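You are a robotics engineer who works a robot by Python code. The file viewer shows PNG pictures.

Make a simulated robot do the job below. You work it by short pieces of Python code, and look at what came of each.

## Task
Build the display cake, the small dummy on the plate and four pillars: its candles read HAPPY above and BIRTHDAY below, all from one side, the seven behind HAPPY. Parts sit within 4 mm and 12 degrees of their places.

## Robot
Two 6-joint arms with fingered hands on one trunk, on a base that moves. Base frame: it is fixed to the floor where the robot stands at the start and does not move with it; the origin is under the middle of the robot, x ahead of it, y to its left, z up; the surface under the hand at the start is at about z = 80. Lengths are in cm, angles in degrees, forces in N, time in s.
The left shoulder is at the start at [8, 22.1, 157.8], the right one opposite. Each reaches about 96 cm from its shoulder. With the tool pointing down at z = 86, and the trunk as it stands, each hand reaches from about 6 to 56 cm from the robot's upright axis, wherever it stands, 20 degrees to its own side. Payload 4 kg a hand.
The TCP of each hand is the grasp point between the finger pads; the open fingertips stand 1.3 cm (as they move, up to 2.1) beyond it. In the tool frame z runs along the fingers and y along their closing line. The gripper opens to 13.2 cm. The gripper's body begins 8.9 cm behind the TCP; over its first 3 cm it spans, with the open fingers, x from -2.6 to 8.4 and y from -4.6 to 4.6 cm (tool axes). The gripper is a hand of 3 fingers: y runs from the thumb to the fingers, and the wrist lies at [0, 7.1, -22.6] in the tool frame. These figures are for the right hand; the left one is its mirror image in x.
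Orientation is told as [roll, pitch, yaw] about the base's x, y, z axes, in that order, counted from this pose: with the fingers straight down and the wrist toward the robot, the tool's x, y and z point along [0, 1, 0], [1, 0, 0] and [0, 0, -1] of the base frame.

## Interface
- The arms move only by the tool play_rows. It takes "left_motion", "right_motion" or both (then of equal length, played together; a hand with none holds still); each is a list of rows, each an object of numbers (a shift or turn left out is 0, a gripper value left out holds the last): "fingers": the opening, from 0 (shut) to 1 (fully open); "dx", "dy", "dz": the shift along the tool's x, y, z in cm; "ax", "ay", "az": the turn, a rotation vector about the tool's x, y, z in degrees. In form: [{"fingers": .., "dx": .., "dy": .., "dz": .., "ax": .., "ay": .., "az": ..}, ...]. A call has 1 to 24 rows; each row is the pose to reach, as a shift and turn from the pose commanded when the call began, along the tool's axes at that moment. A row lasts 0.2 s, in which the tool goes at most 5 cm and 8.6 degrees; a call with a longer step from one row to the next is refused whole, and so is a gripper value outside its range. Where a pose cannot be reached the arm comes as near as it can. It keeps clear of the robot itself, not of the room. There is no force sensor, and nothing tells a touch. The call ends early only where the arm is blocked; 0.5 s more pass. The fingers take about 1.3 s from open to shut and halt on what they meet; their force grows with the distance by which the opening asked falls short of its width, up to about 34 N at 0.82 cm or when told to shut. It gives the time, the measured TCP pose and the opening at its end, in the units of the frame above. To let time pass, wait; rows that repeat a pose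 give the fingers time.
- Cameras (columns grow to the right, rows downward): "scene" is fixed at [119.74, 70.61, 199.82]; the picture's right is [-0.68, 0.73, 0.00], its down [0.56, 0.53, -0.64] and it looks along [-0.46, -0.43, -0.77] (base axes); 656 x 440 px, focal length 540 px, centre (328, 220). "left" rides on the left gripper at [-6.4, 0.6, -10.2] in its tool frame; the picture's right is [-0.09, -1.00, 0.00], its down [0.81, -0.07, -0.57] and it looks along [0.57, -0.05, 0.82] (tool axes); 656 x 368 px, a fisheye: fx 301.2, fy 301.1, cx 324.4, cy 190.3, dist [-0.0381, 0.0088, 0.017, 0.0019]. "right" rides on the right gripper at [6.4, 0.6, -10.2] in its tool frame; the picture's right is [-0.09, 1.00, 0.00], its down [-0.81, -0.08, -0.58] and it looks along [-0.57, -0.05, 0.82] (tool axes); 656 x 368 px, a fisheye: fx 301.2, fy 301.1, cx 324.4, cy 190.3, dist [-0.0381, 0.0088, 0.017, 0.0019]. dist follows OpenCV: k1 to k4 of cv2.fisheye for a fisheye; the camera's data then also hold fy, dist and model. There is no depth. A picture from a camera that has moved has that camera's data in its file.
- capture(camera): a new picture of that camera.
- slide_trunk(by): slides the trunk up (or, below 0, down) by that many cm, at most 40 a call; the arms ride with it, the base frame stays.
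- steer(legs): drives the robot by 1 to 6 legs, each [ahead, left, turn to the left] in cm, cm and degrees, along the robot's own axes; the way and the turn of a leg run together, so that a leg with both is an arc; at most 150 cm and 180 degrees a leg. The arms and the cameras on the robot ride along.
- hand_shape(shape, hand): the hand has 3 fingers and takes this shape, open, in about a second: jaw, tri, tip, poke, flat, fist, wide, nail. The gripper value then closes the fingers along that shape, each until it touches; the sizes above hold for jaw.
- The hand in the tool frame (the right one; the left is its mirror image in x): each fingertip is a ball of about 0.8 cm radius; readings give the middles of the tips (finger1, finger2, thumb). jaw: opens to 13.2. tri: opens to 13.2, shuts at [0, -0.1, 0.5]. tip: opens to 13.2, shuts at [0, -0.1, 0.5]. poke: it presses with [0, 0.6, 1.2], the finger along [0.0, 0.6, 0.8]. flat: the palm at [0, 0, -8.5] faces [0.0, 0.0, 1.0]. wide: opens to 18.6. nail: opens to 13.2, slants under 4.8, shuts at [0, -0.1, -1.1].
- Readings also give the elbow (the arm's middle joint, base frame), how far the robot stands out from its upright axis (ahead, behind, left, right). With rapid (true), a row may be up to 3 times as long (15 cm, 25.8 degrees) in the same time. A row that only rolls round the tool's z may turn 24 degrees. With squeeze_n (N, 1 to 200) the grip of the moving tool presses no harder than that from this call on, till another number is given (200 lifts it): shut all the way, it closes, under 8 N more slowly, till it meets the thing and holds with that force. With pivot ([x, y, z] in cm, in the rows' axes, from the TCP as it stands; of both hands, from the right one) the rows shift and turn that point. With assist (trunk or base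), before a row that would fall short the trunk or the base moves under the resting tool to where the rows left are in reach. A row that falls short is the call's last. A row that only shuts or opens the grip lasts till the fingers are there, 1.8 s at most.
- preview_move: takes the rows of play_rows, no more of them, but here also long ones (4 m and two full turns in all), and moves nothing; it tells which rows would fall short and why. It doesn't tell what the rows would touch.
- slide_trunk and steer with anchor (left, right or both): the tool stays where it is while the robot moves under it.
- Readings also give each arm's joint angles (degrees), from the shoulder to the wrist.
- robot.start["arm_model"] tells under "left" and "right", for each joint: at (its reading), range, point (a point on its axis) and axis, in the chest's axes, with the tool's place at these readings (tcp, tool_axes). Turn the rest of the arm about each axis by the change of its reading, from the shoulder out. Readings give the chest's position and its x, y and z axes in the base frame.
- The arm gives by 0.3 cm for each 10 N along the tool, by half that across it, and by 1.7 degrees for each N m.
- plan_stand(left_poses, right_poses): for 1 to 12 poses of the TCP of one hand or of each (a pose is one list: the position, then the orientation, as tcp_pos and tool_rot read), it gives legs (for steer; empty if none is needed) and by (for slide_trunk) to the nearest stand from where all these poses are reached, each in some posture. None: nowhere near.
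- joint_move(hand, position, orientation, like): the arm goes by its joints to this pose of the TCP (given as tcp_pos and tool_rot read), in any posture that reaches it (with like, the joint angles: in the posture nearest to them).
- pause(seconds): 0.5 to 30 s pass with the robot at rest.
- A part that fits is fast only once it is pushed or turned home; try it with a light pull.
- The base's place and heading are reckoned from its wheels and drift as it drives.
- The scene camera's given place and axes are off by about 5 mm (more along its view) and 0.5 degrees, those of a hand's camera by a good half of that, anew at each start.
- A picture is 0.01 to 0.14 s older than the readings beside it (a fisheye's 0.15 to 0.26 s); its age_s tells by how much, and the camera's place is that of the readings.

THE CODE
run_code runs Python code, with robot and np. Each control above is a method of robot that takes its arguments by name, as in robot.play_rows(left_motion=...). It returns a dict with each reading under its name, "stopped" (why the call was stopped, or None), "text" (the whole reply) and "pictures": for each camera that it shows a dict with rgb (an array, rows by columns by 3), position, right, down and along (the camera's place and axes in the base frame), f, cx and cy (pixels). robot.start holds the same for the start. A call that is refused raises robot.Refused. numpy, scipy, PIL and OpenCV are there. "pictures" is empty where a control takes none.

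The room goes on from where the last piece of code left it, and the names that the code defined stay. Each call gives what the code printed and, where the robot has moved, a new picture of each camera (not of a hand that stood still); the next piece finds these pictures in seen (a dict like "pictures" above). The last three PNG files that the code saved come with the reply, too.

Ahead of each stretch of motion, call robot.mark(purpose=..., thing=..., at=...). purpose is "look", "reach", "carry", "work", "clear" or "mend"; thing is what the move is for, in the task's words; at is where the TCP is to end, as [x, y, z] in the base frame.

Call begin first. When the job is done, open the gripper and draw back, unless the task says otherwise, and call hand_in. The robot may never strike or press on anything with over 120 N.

Request:
begin()

```text
The code runs in /workdir/runs/start0.
t: 0.0
left_tcp_pos: [44.25, 59.35, 98.53]
left_tool_rot: [0.0, 0.0, 0.0]
left_finger_gap: 13.2
left_shape: jaw
left_fingertips: [[-1.34, 7.49, 0.47], [1.25, 7.35, 0.51], [0.0, -7.5, 0.4]]
left_joint angles: [40.9, 31.9, 0.0, 53.2, -27.6, -114.7, -46.0]
left_elbow: [25.47, 36.9, 128.0]
right_tcp_pos: [61.82, -28.34, 98.6]
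right_tool_rot: [0.0, 0.1, 0.1]
right_finger_gap: 13.16
right_shape: jaw
right_fingertips: [[1.17, 7.39, 0.51], [-1.2, 7.28, 0.49], [0.03, -7.5, 0.41]]
right_joint angles: [6.0, 43.5, 0.0, 32.7, -4.3, -115.9, -6.5]
right_elbow: [36.39, -24.9, 133.1]
trunk travel left (down, up): [-83.0, 1.0]
robot x, y, heading: [-0.29, -0.01, -0.0]
stands out: [74.7, 29.0, 65.0, 32.7]
chest position: [0.46, 0.15, 157.59]
chest axes: [[1.0, 0.0, -0.0032], [0.0, 1.0, -0.0008], [0.0032, 0.0008, 1.0]]
at 0 s; pictures: scene, right, left
```

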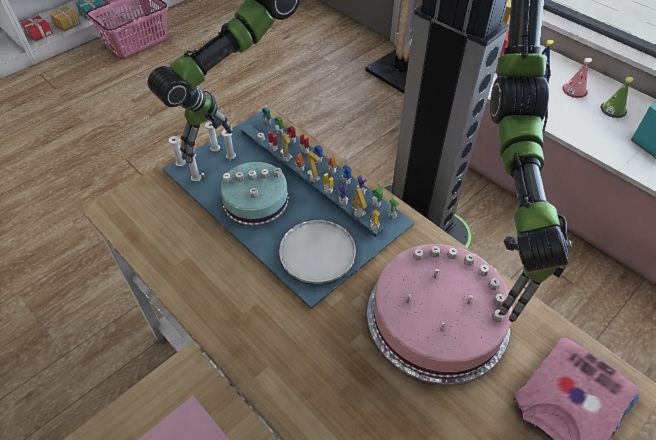

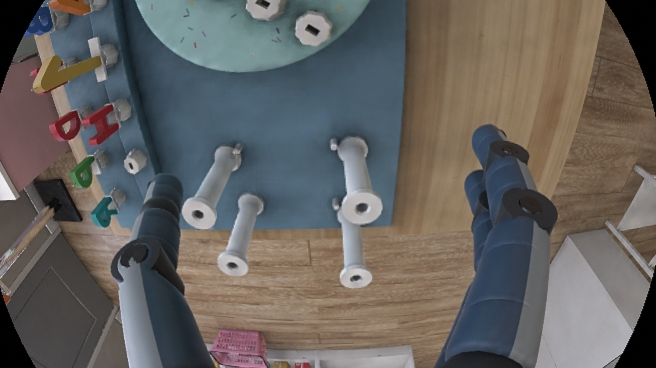

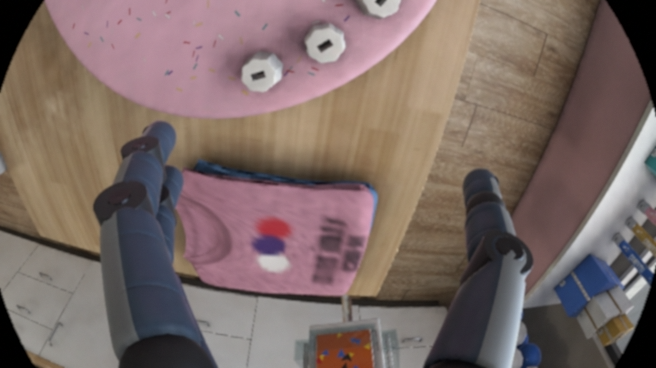

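```python
import numpy as np, cv2, json, os
from PIL import Image
S=robot.start
print(S.keys())
for k,v in S['pictures'].items():
    print(k,{a:(b if a!='rgb' else b.shape) for a,b in v.items()})
print(S['arm_model'])
print(os.getcwd(), os.listdir('.'))
def crop(img,x0,y0,x1,y1,s,name):
    im=Image.fromarray(np.asarray(img)[y0:y1,x0:x1]).resize((int((x1-x0)*s),int((y1-y0)*s)),Image.BICUBIC)
    im.save(name)
sc=S['pictures']['scene']['rgb']
crop(sc,230,95,420,245,7,'a.png')
crop(sc,355,230,525,395,6,'b.png')
crop(sc,150,105,370,305,5,'c.png')
```

```text
dict_keys(['stopped', 'text', 't', 'left_tcp_pos', 'left_tool_rot', 'left_finger_gap', 'left_shape', 'left_fingertips', 'left_joint angles', 'left_elbow', 'right_tcp_pos', 'right_tool_rot', 'right_finger_gap', 'right_shape', 'right_fingertips', 'right_joint angles', 'right_elbow', 'trunk travel left (down, up)', 'robot x, y, heading', 'stands out', 'chest position', 'chest axes', 'pictures', 'arm_model'])
scene {'position': array([119.74,  70.61, 199.82]), 'right': array([-0.6847,  0.7288,  0.    ]), 'down': array([ 0.5629,  0.5289, -0.6351]), 'along': array([-0.4629, -0.4349, -0.7724]), 'f': 539.9, 'cx': 328.0, 'cy': 220.0, 'age_s': 0.023, 'rgb': (440, 656, 3)}
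right {'position': array([ 62.55, -21.89, 108.76]), 'right': array([ 0.9955, -0.0946, -0.0015]), 'down': array([-0.0765, -0.8139,  0.5759]), 'along': array([-0.0557, -0.5732, -0.8175]), 'f': 301.2, 'cx': 324.4, 'cy': 190.3, 'fy': 301.1, 'dist': array([-0.0381,  0.0088,  0.017 ,  0.0019]), 'model': 'fisheye', 'age_s': 0.235, 'rgb': (368, 656, 3)}
left {'position': array([ 44.89,  53.04, 108.64]), 'right': array([-9.958e-01, -9.200e-02, -2.000e-04]), 'down': array([-0.0754,  0.8151,  0.5745]), 'along': array([-0.0527,  0.572 , -0.8186]), 'f': 301.2, 'cx': 324.4, 'cy': 190.3, 'fy': 301.1, 'dist': array([-0.0381,  0.0088,  0.017 ,  0.0019]), 'model': 'fisheye', 'age_s': 0.197, 'rgb': (368, 656, 3)}
{'left': {'at': [40.9, 31.94, 0.0, 53.24, -27.55, -114.7, -45.95], 'range': [[-107.0, 107.0], [-66.0, 124.0], [0.0, 0.0], [2.0, 147.0], [-164.0, 164.0], [-115.0, 115.0], [-172.0, 172.0]], 'point': [[7.47, 21.94, 10.42], [7.5, 21.95, 0.06], [12.03, 25.86, -9.47], [25.02, 37.07, -29.69], [33.04, 44.01, -34.36], [50.56, 59.18, -36.25], [46.09, 59.19, -41.63]], 'axis': [[-0.0032, -0.0008, 1.0], [0.6547, -0.7559, 0.0015], [0.0, 0.0, 0.0], [0.6547, -0.7559, 0.0015], [-0.7535, -0.6525, 0.0811], [0.5525, -0.6952, -0.4597], [0.6386, -0.0014, 0.7696]], 'slides': [False, False, False, False, False, False, False], 'tcp': [43.62, 59.21, -58.85], 'tool_axes': [[0.0009, 1.0, 0.0011], [1.0, -0.0009, 0.0055], [0.0055, 0.0011, -1.0]]}, 'right': {'at': [6.04, 43.54, 0.0, 32.67, -4.3, -115.87, -6.52], 'range': [[-107.0, 107.0], [-66.0, 124.0], [0.0, 0.0], [2.0, 147.0], [-164.0, 164.0], [-115.0, 115.0], [-172.0, 172.0]], 'point': [[7.47, -22.22, 10.38], [7.5, -22.21, 0.02], [15.23, -23.02, -8.11], [36.0, -25.2, -24.46], [45.69, -26.22, -30.73], [68.17, -28.59, -36.21], [63.69, -28.59, -41.59]], 'axis':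 [[0.0032, 0.0008, -1.0], [-0.1053, -0.9944, -0.0012], [0.0, 0.0, 0.0], [-0.1053, -0.9944, -0.0012], [0.9665, -0.102, -0.2355], [-0.0874, -0.9936, 0.0717], [-0.6389, 0.0007, -0.7693]], 'slides': [False, False, False, False, False, False, False], 'tcp': [61.21, -28.57, -58.8], 'tool_axes': [[0.0, 1.0, 0.0009], [1.0, 0.0, 0.0051], [0.0051, 0.0009, -1.0]]}}
/workdir/runs/start0 ['now.json', '.link', '.new', '.mark', '.shown', 'printed.txt', 'pics']
at 0 s; pictures: a.png, b.png, c.png
```

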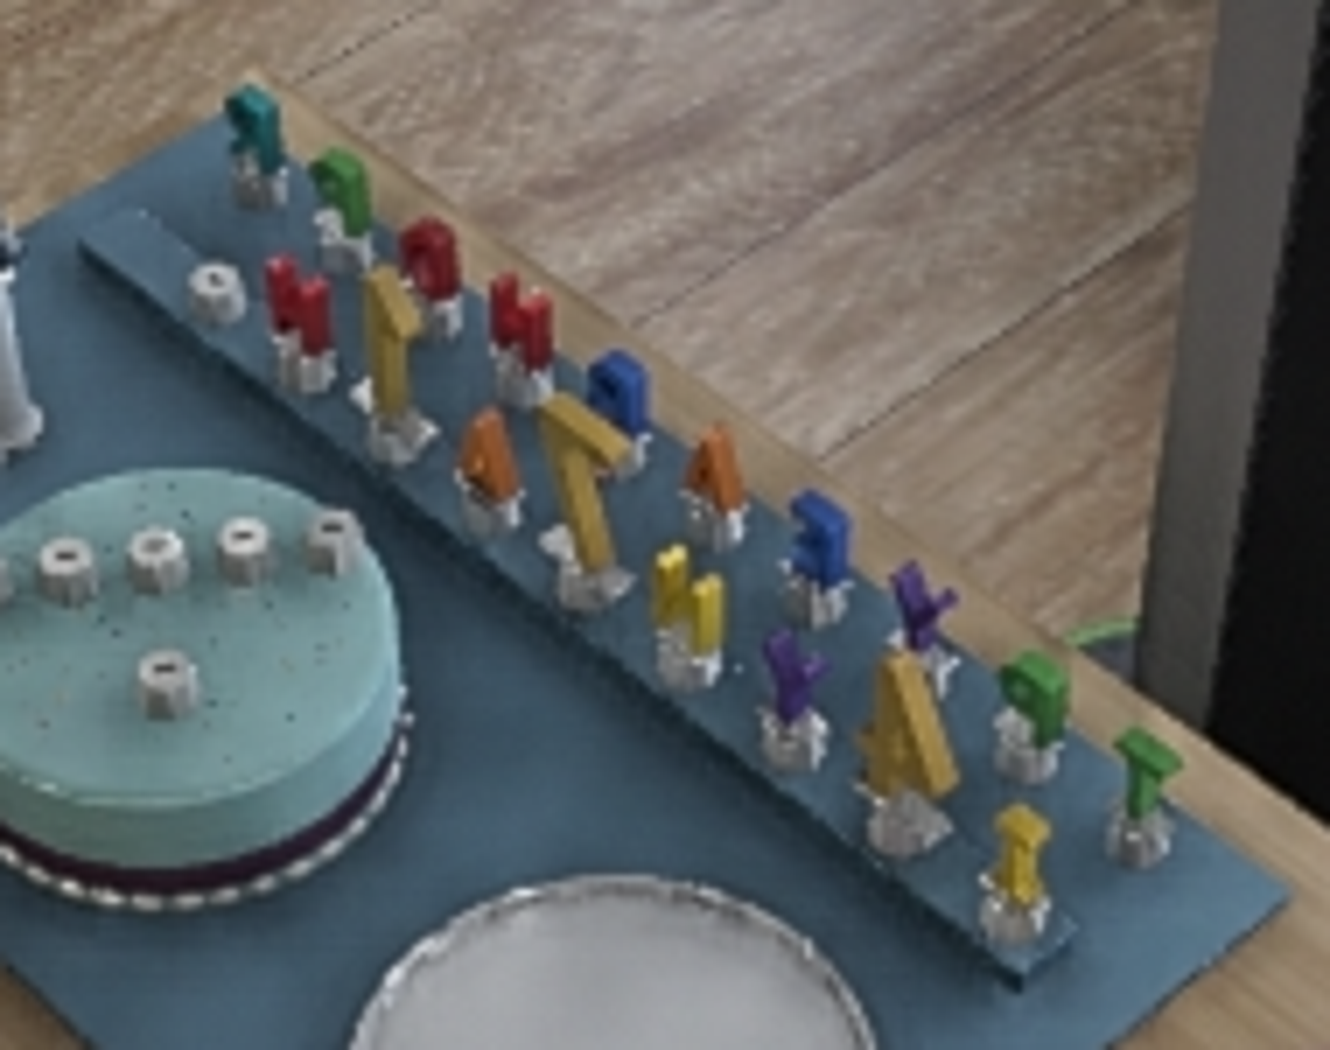

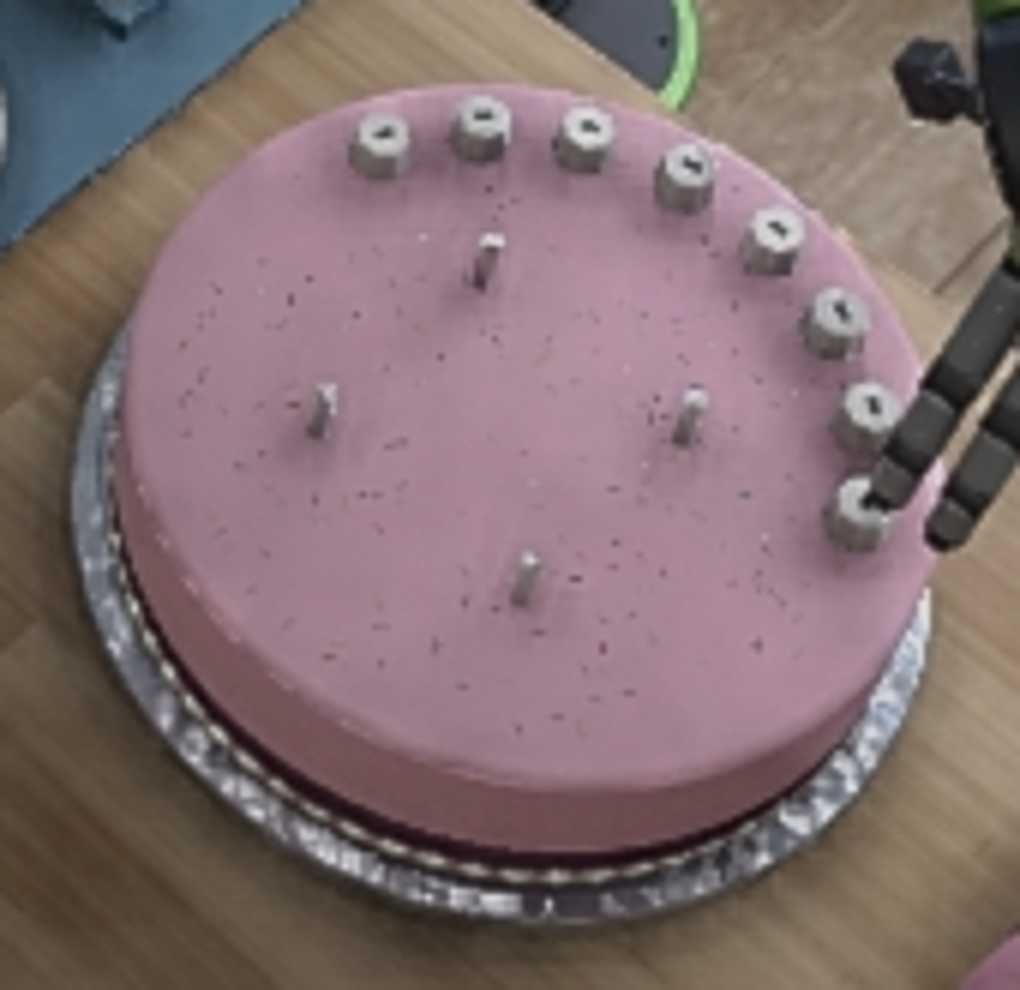

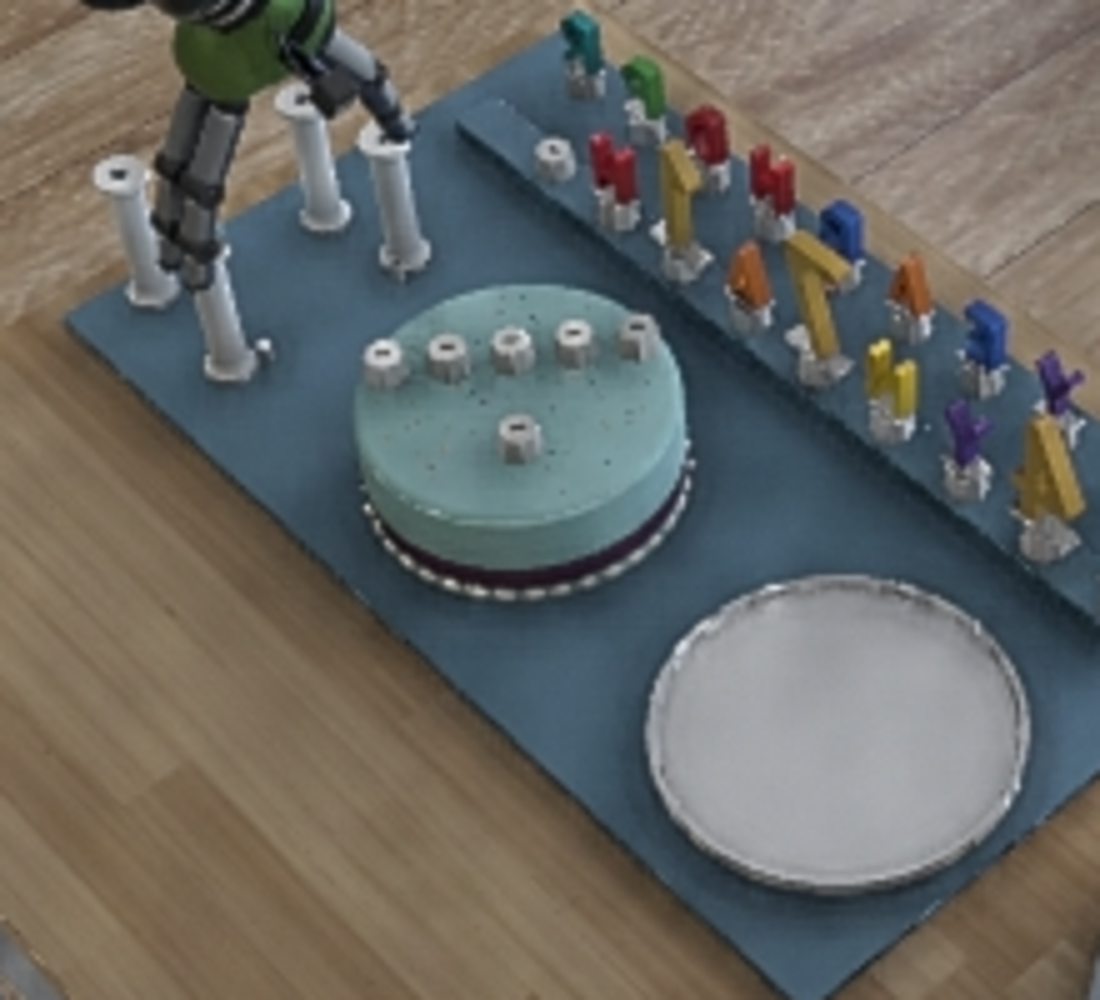

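```python
import time
print(os.listdir('pics'))
r=S['pictures']['right']['rgb']; l=S['pictures']['left']['rgb']
crop(r,10,0,190,250,5,'a.png')
crop(r,170,0,410,300,4,'b.png')
crop(l,30,0,450,130,3.5,'c.png')
def ray(P,u,v):
    if P.get('model')=='fisheye':
        K=np.array([[P['f'],0,P['cx']],[0,P['fy'],P['cy']],[0,0,1]])
        xd=(u-P['cx'])/P['f']; yd=(v-P['cy'])/P['fy']; td=np.hypot(xd,yd); t=td; k=P['dist']
        for i in range(20):
            f=t*(1+k[0]*t**2+k[1]*t**4+k[2]*t**6+k[3]*t**8)-td
            df=1+3*k[0]*t**2+5*k[1]*t**4+7*k[2]*t**6+9*k[3]*t**8
            t-=f/df
        s=np.sin(t)/max(td,1e-9)
        d=np.array([xd*s,yd*s,np.cos(t)])
    else:
        d=np.array([(u-P['cx'])/P['f'],(v-P['cy'])/P['f'],1.0])
    w=d[0]*P['right']+d[1]*P['down']+d[2]*P['along']
    return w/np.linalg.norm(w)
def hit(P,u,v,z):
    w=ray(P,u,v); return P['position']+w*(z-P['position'][2])/w[2]
def proj(P,X):
    X=np.asarray(X,float); d=X-P['position']
    x=d@P['right'];y=d@P['down'];z=d@P['along']
    if P.get('model')=='fisheye':
        r=np.hypot(x,y); t=np.arctan2(r,z); k=P['dist']
        td=t*(1+k[0]*t**2+k[1]*t**4+k[2]*t**6+k[3]*t**8)
        s=td/np.maximum(r,1e-9)
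        return np.stack([P['cx']+P['f']*x*s,P['cy']+P['fy']*y*s],-1)
    return np.stack([P['cx']+P['f']*x/z,P['cy']+P['f']*y/z],-1)
def tri(obs):
    A=np.zeros((3,3));b=np.zeros(3)
    for P,u,v in obs:
        w=ray(P,u,v);M=np.eye(3)-np.outer(w,w);A+=M;b+=M@P['position']
    X=np.linalg.solve(A,b)
    return X,[np.round(proj(P,X)-[u,v],1) for P,u,v in obs]
SC=S['pictures']['scene'];R0=S['pictures']['right'];L0=S['pictures']['left']
np.set_printoptions(precision=2,suppress=True,linewidth=160)
for n,u,v in [('mat',163,168),('mat',311,306),('mat',414,223),('mat',265,111),('plate',317.5,251.5),('table',85,213),('cakeboard',438,330)]:
    print(n,hit(SC,u,v,80))
print('pillar top',tri([(SC,173.5,139.5),(R0,356,277)]))
print('pillar top',tri([(SC,209,124.5),(R0,233,265)]))
print('pillar top',tri([(SC,226.5,133),(R0,198,213)]))
print('sock',tri([(SC,226,175.5),(R0,313,29)]))
print('sock',tri([(SC,498,313),(L0,259,74)]))
print('sock',tri([(SC,500,297),(L0,325,44)]))
```

```text
['001_scene.png', '001_right.png', '000_scene.png', '000_left.json', '001_right.json', '000_left.png', '000_scene.json', '000_right.png', '001_left.png', '001_left.json', '001_scene.json', '000_right.json']
mat [ 67.87 -48.76  80.  ]
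mat [71.5  19.37 80.  ]
mat [31.9  21.83 80.  ]
mat [ 27.36 -45.96  80.  ]
plate [58.05  8.7  80.  ]
table [ 94.33 -50.09  80.  ]
cakeboard [54.94 46.87 80.  ]
pillar top (array([ 63.34, -45.46,  90.62]), [array([0.3, 0.7]), array([-0.4,  2.2])])
pillar top (array([ 47.58, -50.33,  83.87]), [array([-0.1,  0.3]), array([-0.7,  0.6])])
pillar top (array([ 52.06, -34.12,  93.  ]), [array([-0.1,  0.1]), array([-0.5,  0.3])])
sock (array([ 61.79, -23.21,  90.13]), [array([ 0.3, -0.1]), array([1.3, 0.6])])
sock (array([48.37, 56.84, 91.78]), [array([1.2, 0.2]), array([-1.5, -4.1])])
sock (array([44.74, 54.89, 92.19]), [array([0.7, 0.2]), array([-0.9, -2.9])])
at 0 s; pictures: a.png, b.png, c.png
```

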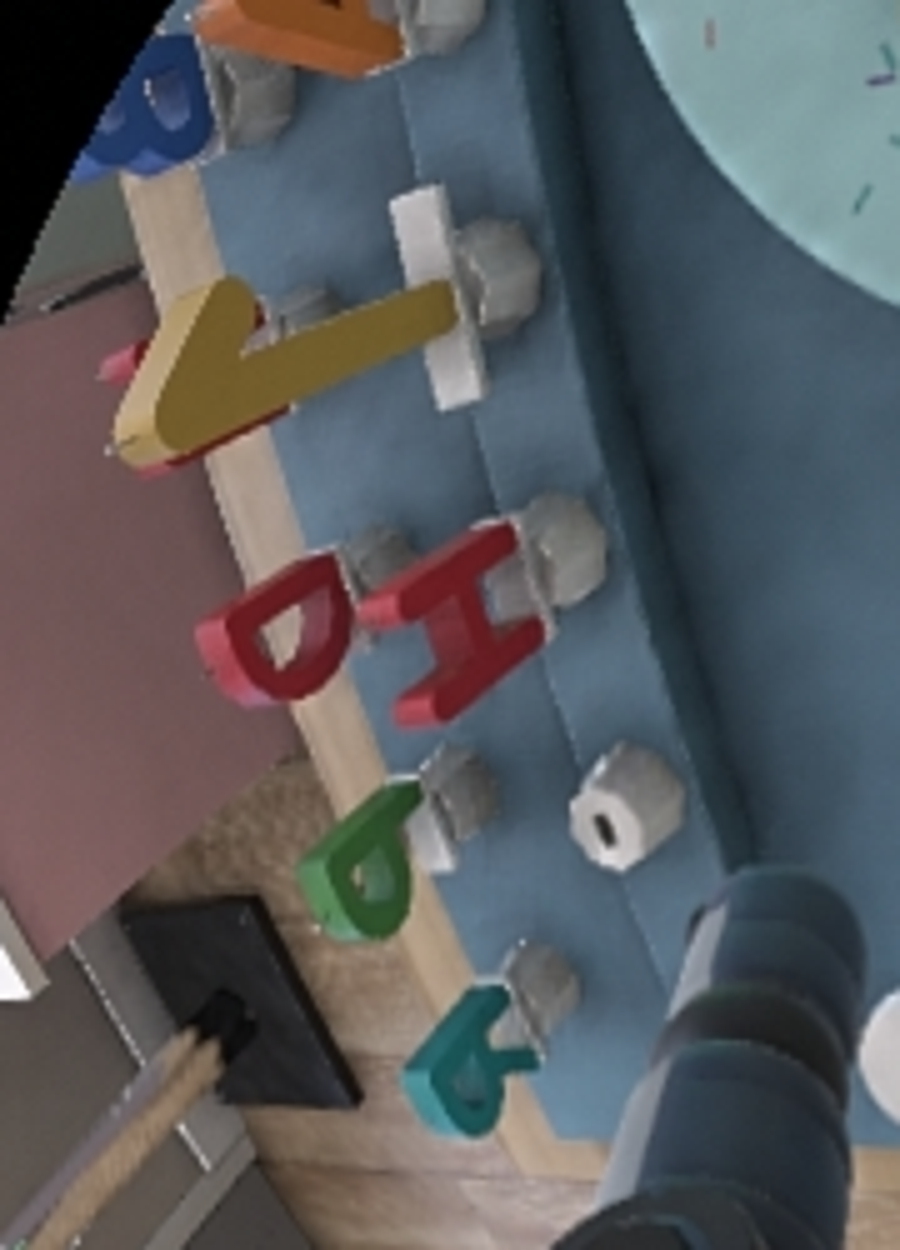

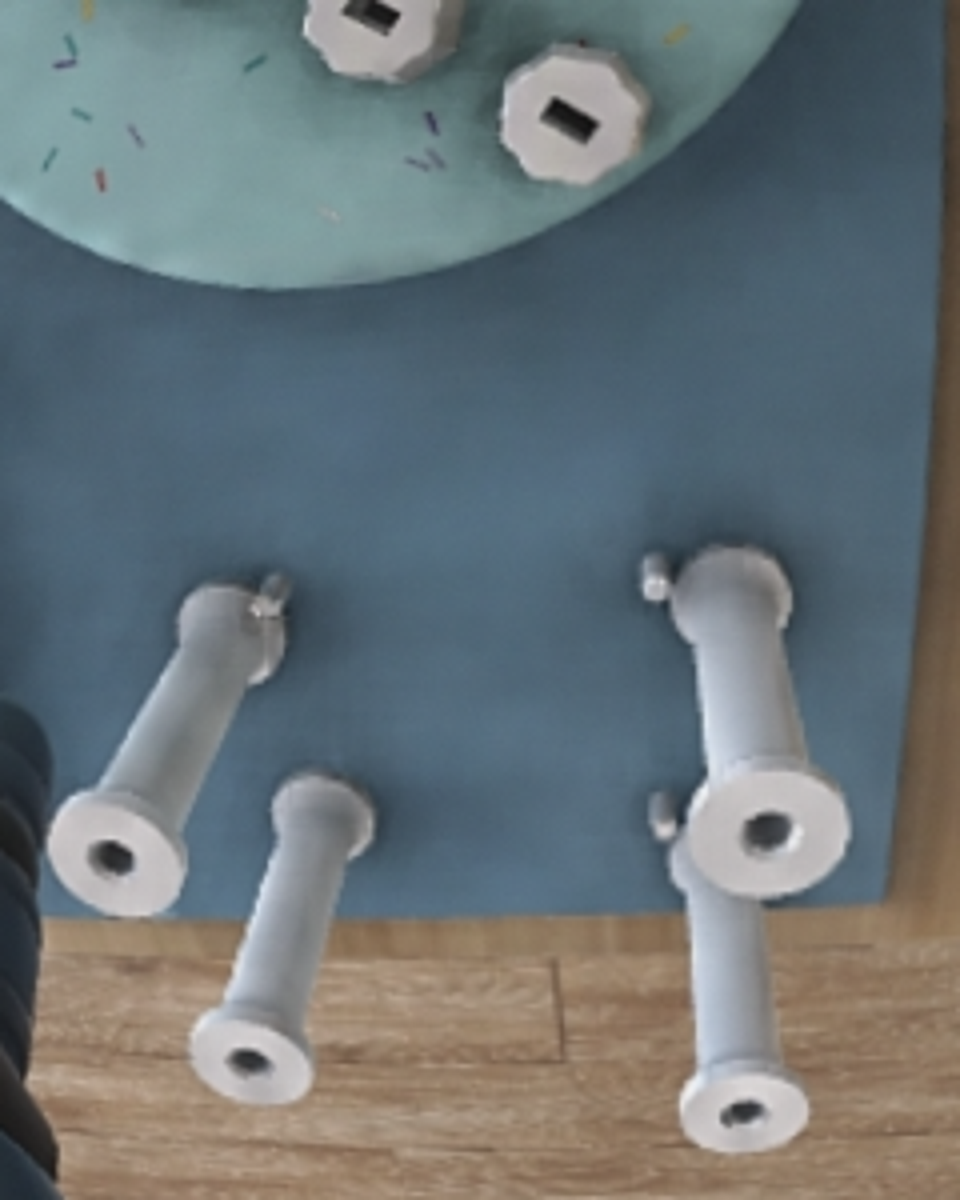

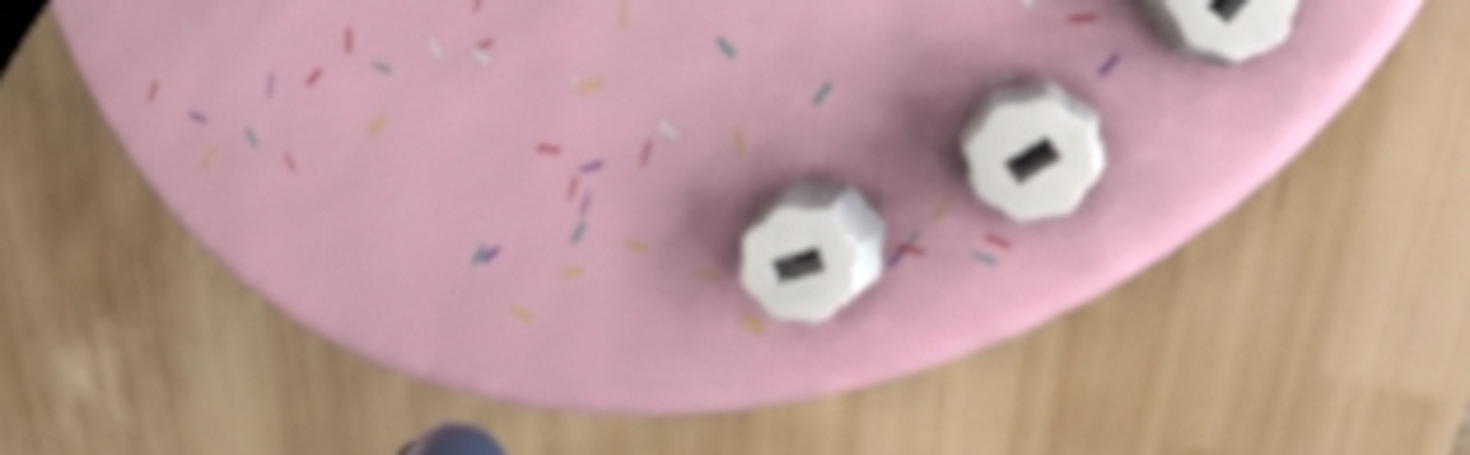

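```python
def cap(c,n=1):
    ims=[]
    for i in range(n):
        o=robot.capture(camera=c); P=o['pictures'][c]; ims.append(P['rgb'].astype(np.float32))
    P=dict(P); P['f32']=np.mean(ims,0); P['rgb']=np.clip(P['f32']+.5,0,255).astype(np.uint8); P['o']={k:v for k,v in o.items() if k!='pictures'}
    return P
t0=time.time()
SC=cap('scene',8); print(time.time()-t0, SC['o']['text'])
def view(P,x0,y0,x1,y1,s,name,pts=None,grid=10,gam=1.0,lines=None):
    img=P['rgb'] if isinstance(P,dict) else P
    x0=int(x0);y0=int(y0);x1=int(x1);y1=int(y1)
    M=np.array([[s,0,(0.5-x0)*s-0.5],[0,s,(0.5-y0)*s-0.5]],float)
    im=cv2.warpAffine(img,M,(int((x1-x0)*s),int((y1-y0)*s)),flags=cv2.INTER_CUBIC)
    if gam!=1: im=(255*(im/255.)**gam).astype(np.uint8)
    im=np.ascontiguousarray(im)
    T=lambda u,v:((u-x0+0.5)*s-0.5,(v-y0+0.5)*s-0.5)
    if grid:
        for u in range((x0//grid+1)*grid,x1,grid):
            a=int(T(u,0)[0]); cv2.line(im,(a,0),(a,8),(255,255,0),1); cv2.putText(im,str(u),(a-12,20),0,0.4,(255,255,0),1)
        for v in range((y0//grid+1)*grid,y1,grid):
            a=int(T(0,v)[1]); cv2.line(im,(0,a),(8,a),(255,255,0),1); cv2.putText(im,str(v),(10,a+4),0,0.4,(255,255,0),1)
    if pts is not None:
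        for p in pts:
            a,b=T(p[0],p[1]); cv2.circle(im,(int(a*16),int(b*16)),32,(255,0,0),-1,cv2.LINE_AA,4)
    if lines is not None:
        for L in lines:
            q=np.array([T(*p) for p in L]); cv2.polylines(im,[np.round(q*16).astype(np.int32)],False,(0,255,0),1,cv2.LINE_AA,4)
    if name: Image.fromarray(im).save(name)
    return im
view(SC,270,210,365,292,12,'a.png');view(SC,212,150,300,232,12,'b.png');view(SC,360,235,520,390,7,'c.png')
```

```text
5.646361827850342 taken
at 0 s; pictures: a.png, b.png, c.png
```

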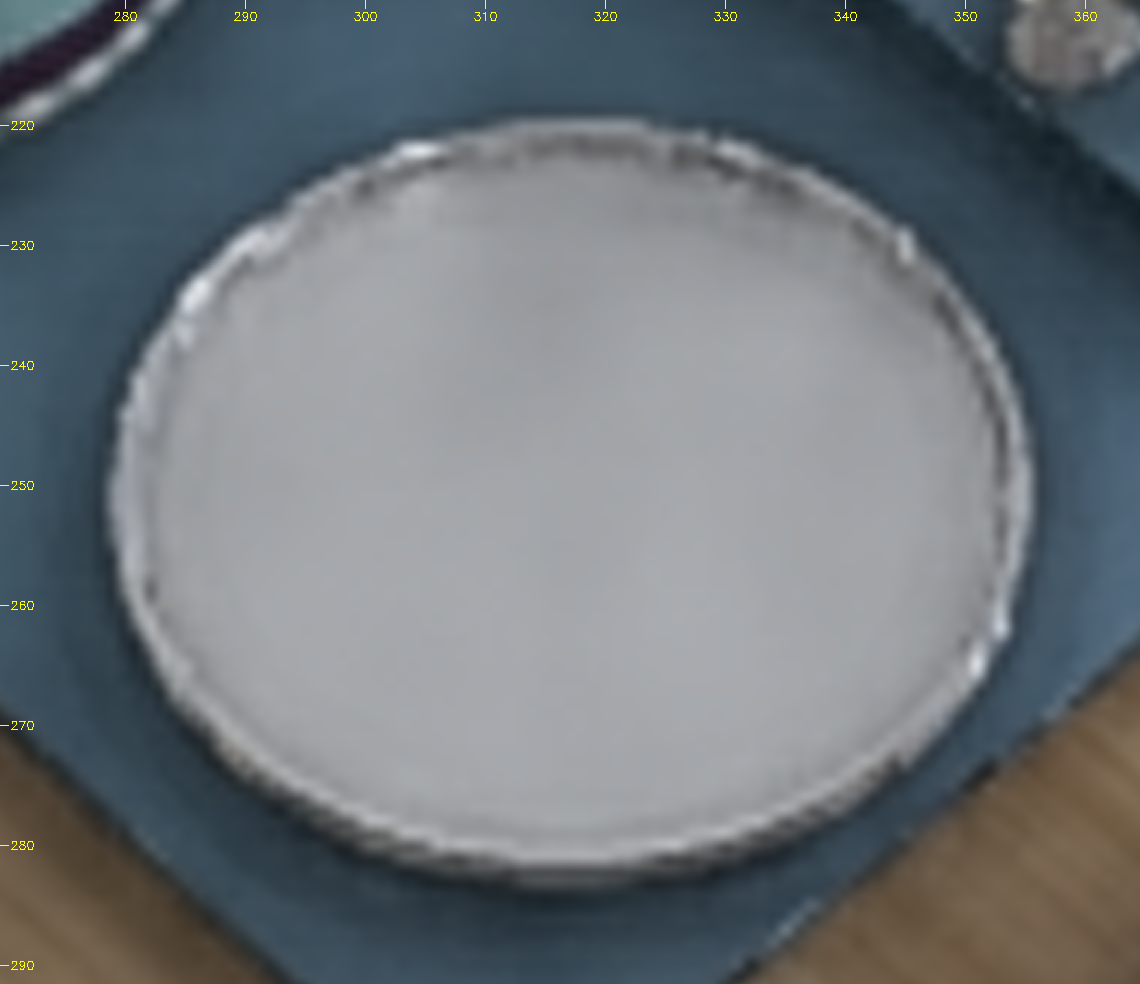

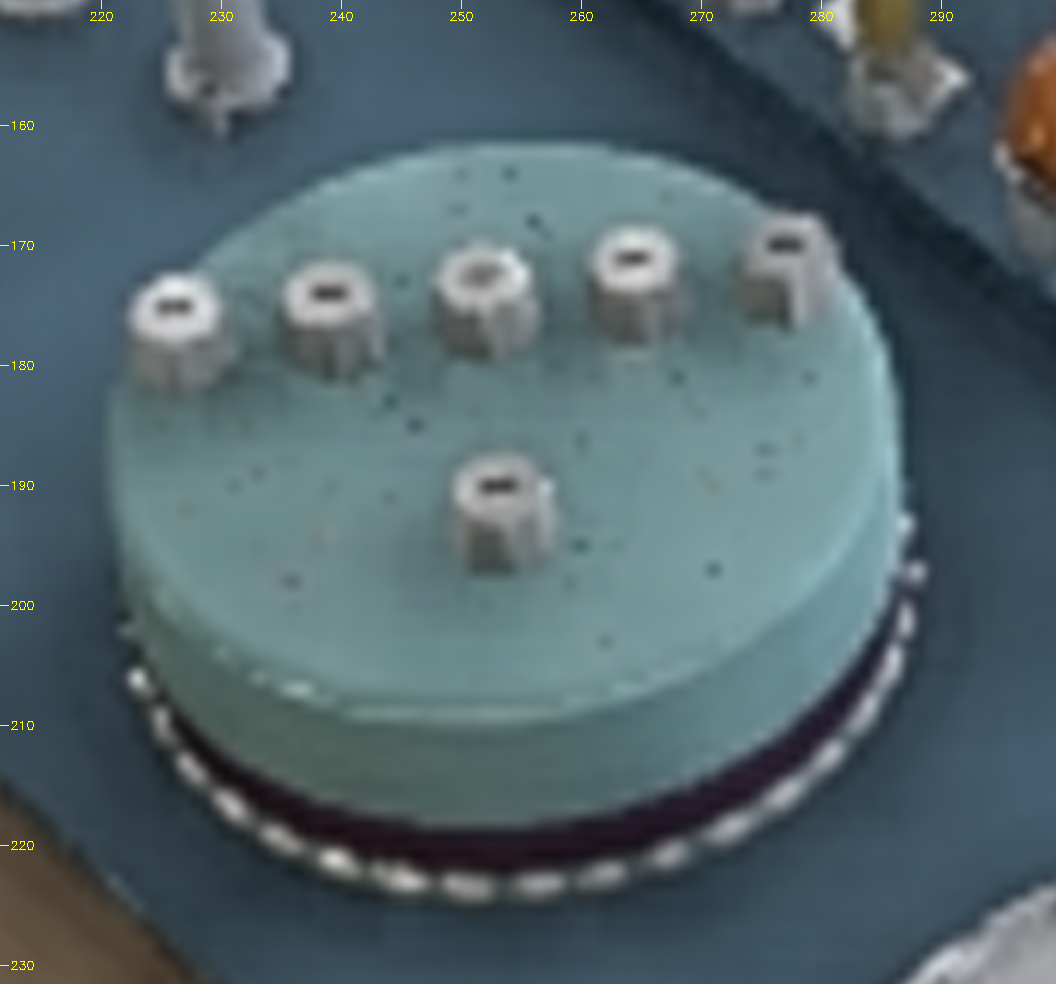

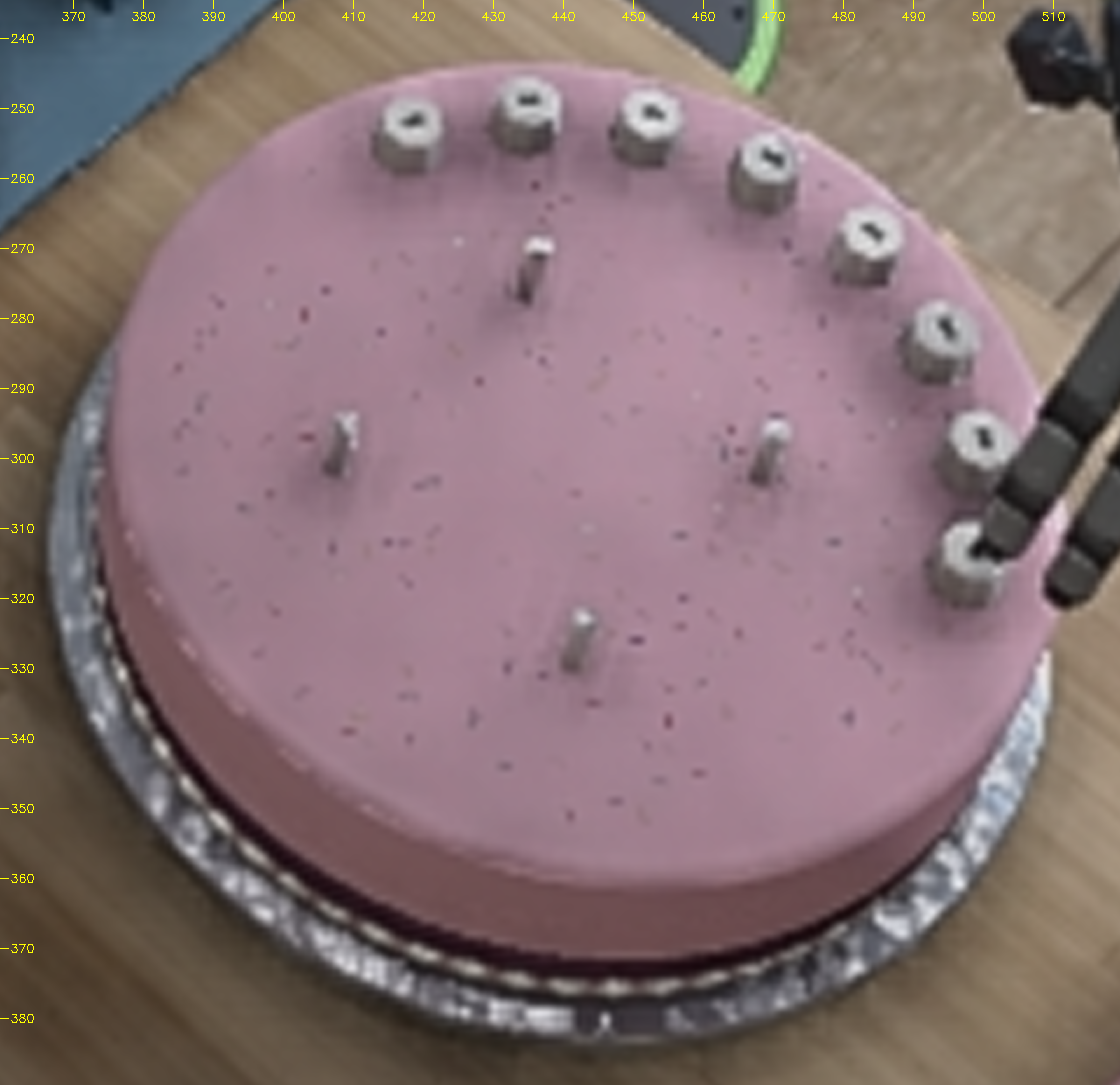

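```python
from scipy.optimize import least_squares
from scipy.spatial.transform import Rotation as Rot
def circfit(p):
    p=np.asarray(p)[:,:2]; A=np.c_[2*p,np.ones(len(p))]; c=np.linalg.lstsq(A,(p**2).sum(1),rcond=None)[0]
    r=np.sqrt(c[2]+c[0]**2+c[1]**2); return c[:2],r,np.linalg.norm(p-c[:2],axis=1)-r
def uv(x0,y0,s,pts): return [((a+0.5)/s-0.5+x0,(b+0.5)/s-0.5+y0) for a,b in pts]
plate=uv(270,210,12,[(110,500),(570,118),(1032,500),(570,868),(250,222),(900,228),(890,760),(240,755)])
for z in (81,82,83,84): print('plate',z,circfit([hit(SC,u,v,z) for u,v in plate]))
dtop=uv(212,150,12,[(107,440),(550,142),(898,420),(480,715),(300,200),(750,200),(780,620),(230,650)])
for z in (86,87,88): print('dtop',z,circfit([hit(SC,u,v,z) for u,v in dtop]))
dbot=uv(212,150,12,[(135,680),(230,805),(340,860),(470,886),(600,875),(730,828),(830,755),(895,660),(915,572)])
for z in (80.5,81): print('dbot',z,circfit([hit(SC,u,v,z) for u,v in dbot]))
dsl=uv(212,150,12,[(173,307),(328,292),(482,274),(632,258),(785,244),(498,485)])
for u,v in dsl: print(hit(SC,u,v,89.5))
ctop=uv(360,235,7,[(108,430),(520,62),(630,882),(300,125),(850,165),(1035,400),(960,770),(300,765),(150,590)])
for z in (88,89,90): print('ctop',z,circfit([hit(SC,u,v,z) for u,v in ctop]))
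cbot=uv(360,235,7,[(50,550),(600,1040),(1048,690),(200,875),(900,960),(85,390)])
print('cboard',circfit([hit(SC,u,v,80.5) for u,v in cbot]))
csl=uv(360,235,7,[(413,121),(529,101),(654,112),(772,158),(873,232),(947,327),(984,438),(980,550)])
pp=np.array([hit(SC,u,v,91) for u,v in csl]);print(pp); c,r_,e=circfit(pp);print(c,r_,e, np.degrees(np.arctan2(*(pp[:,:2]-c).T[::-1]))%360)
peg=uv(360,235,7,[(527,297),(335,470),(762,478),(574,664)])
pg=np.array([hit(SC,u,v,89) for u,v in peg]);print(pg,pg.mean(0),circfit(pg),np.degrees(np.arctan2(*(pg-pg.mean(0))[:,:2].T[::-1]))%360)
R0=cap('right',4);L0=cap('left',4)
view(R0,180,130,390,300,6,'a.png',gam=0.8);view(SC,155,115,245,190,12,'b.png');view(SC,235,100,410,240,8,'c.png')
```

```text
plate 81 (array([58.07,  8.58]), np.float64(10.512996543808628), array([-0.06,  0.01, -0.02,  0.06,  0.08, -0.04,  0.02, -0.04]))
plate 82 (array([58.59,  9.11]), np.float64(10.424518202251518), array([-0.06,  0.01, -0.02,  0.06,  0.07, -0.04,  0.02, -0.04]))
plate 83 (array([59.11,  9.63]), np.float64(10.336039860694495), array([-0.06,  0.01, -0.02,  0.06,  0.07, -0.04,  0.02, -0.04]))
plate 84 (array([59.63, 10.15]), np.float64(10.247561519137461), array([-0.06,  0.01, -0.02,  0.06,  0.07, -0.04,  0.02, -0.04]))
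dtop 86 (array([ 56.58, -18.2 ]), np.float64(9.40805205952043), array([ 0.08,  0.1 ,  0.06, -0.07, -0.01, -0.18,  0.1 , -0.08]))
dtop 87 (array([ 57.13, -17.42]), np.float64(9.325394775567503), array([ 0.08,  0.1 ,  0.06, -0.06, -0.01, -0.18,  0.1 , -0.08]))
dtop 88 (array([ 57.69, -16.64]), np.float64(9.242737491614701), array([ 0.08,  0.1 ,  0.06, -0.06, -0.01, -0.18,  0.09, -0.08]))
dbot 80.5 (array([ 56.85, -18.08]), np.float64(9.671403760894268), array([ 0.06, -0.04, -0.08,  0.03,  0.04,  0.03,  0.01, -0.02, -0.01]))
dbot 81 (array([ 57.11, -17.7 ]), np.float64(9.630876591262338), array([ 0.06, -0.04, -0.08,  0.03,  0.04,  0.03,  0.01, -0.02, -0.01]))
[ 61.44 -23.92  89.5 ]
[ 58.61 -21.62  89.5 ]
[ 55.71 -19.41  89.5 ]
[ 52.91 -17.2   89.5 ]
[ 50.09 -14.89  89.5 ]
[ 60.   -14.03  89.5 ]
ctop 88 (array([51.5 , 44.19]), np.float64(16.109460990000816), array([ 0.07,  0.17, -0.03, -0.27,  0.09, -0.12,  0.04, -0.01,  0.05]))
ctop 89 (array([52.11, 44.43]), np.float64(15.965394982220394), array([ 0.07,  0.16, -0.03, -0.26,  0.09, -0.12,  0.04, -0.01,  0.05]))
ctop 90 (array([52.72, 44.67]), np.float64(15.821328974440105), array([ 0.07,  0.16, -0.03, -0.26,  0.09, -0.12,  0.04, -0.01,  0.05]))
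cboard (array([52.  , 44.49]), np.float64(17.647647416511056), array([ 0.01, -0.1 , -0.06,  0.01,  0.13,  0.  ]))
[[46.57 32.8  91.  ]
 [43.03 35.28 91.  ]
 [40.38 38.81 91.  ]
 [39.19 43.   91.  ]
 [39.44 47.34 91.  ]
 [41.06 51.33 91.  ]
 [44.   54.6  91.  ]
 [47.76 56.78 91.  ]]
[52.08 44.52] 12.963025171497666 [-0.01 -0.03  0.06  0.01 -0.02 -0.01 -0.04  0.04] [244.84 225.6  206.01 186.7  167.43 148.28 128.7  109.39]
[[48.59 39.61 89.  ]
 [58.69 39.01 89.  ]
 [49.08 49.7  89.  ]
 [59.13 49.16 89.  ]] [53.87 44.37 89.  ] (array([53.89, 44.35]), np.float64(7.149280244309115), array([-0.03,  0.03,  0.03, -0.03])) [221.99 311.98 131.97  42.35]
at 0 s; pictures: a.png, b.png, c.png
```

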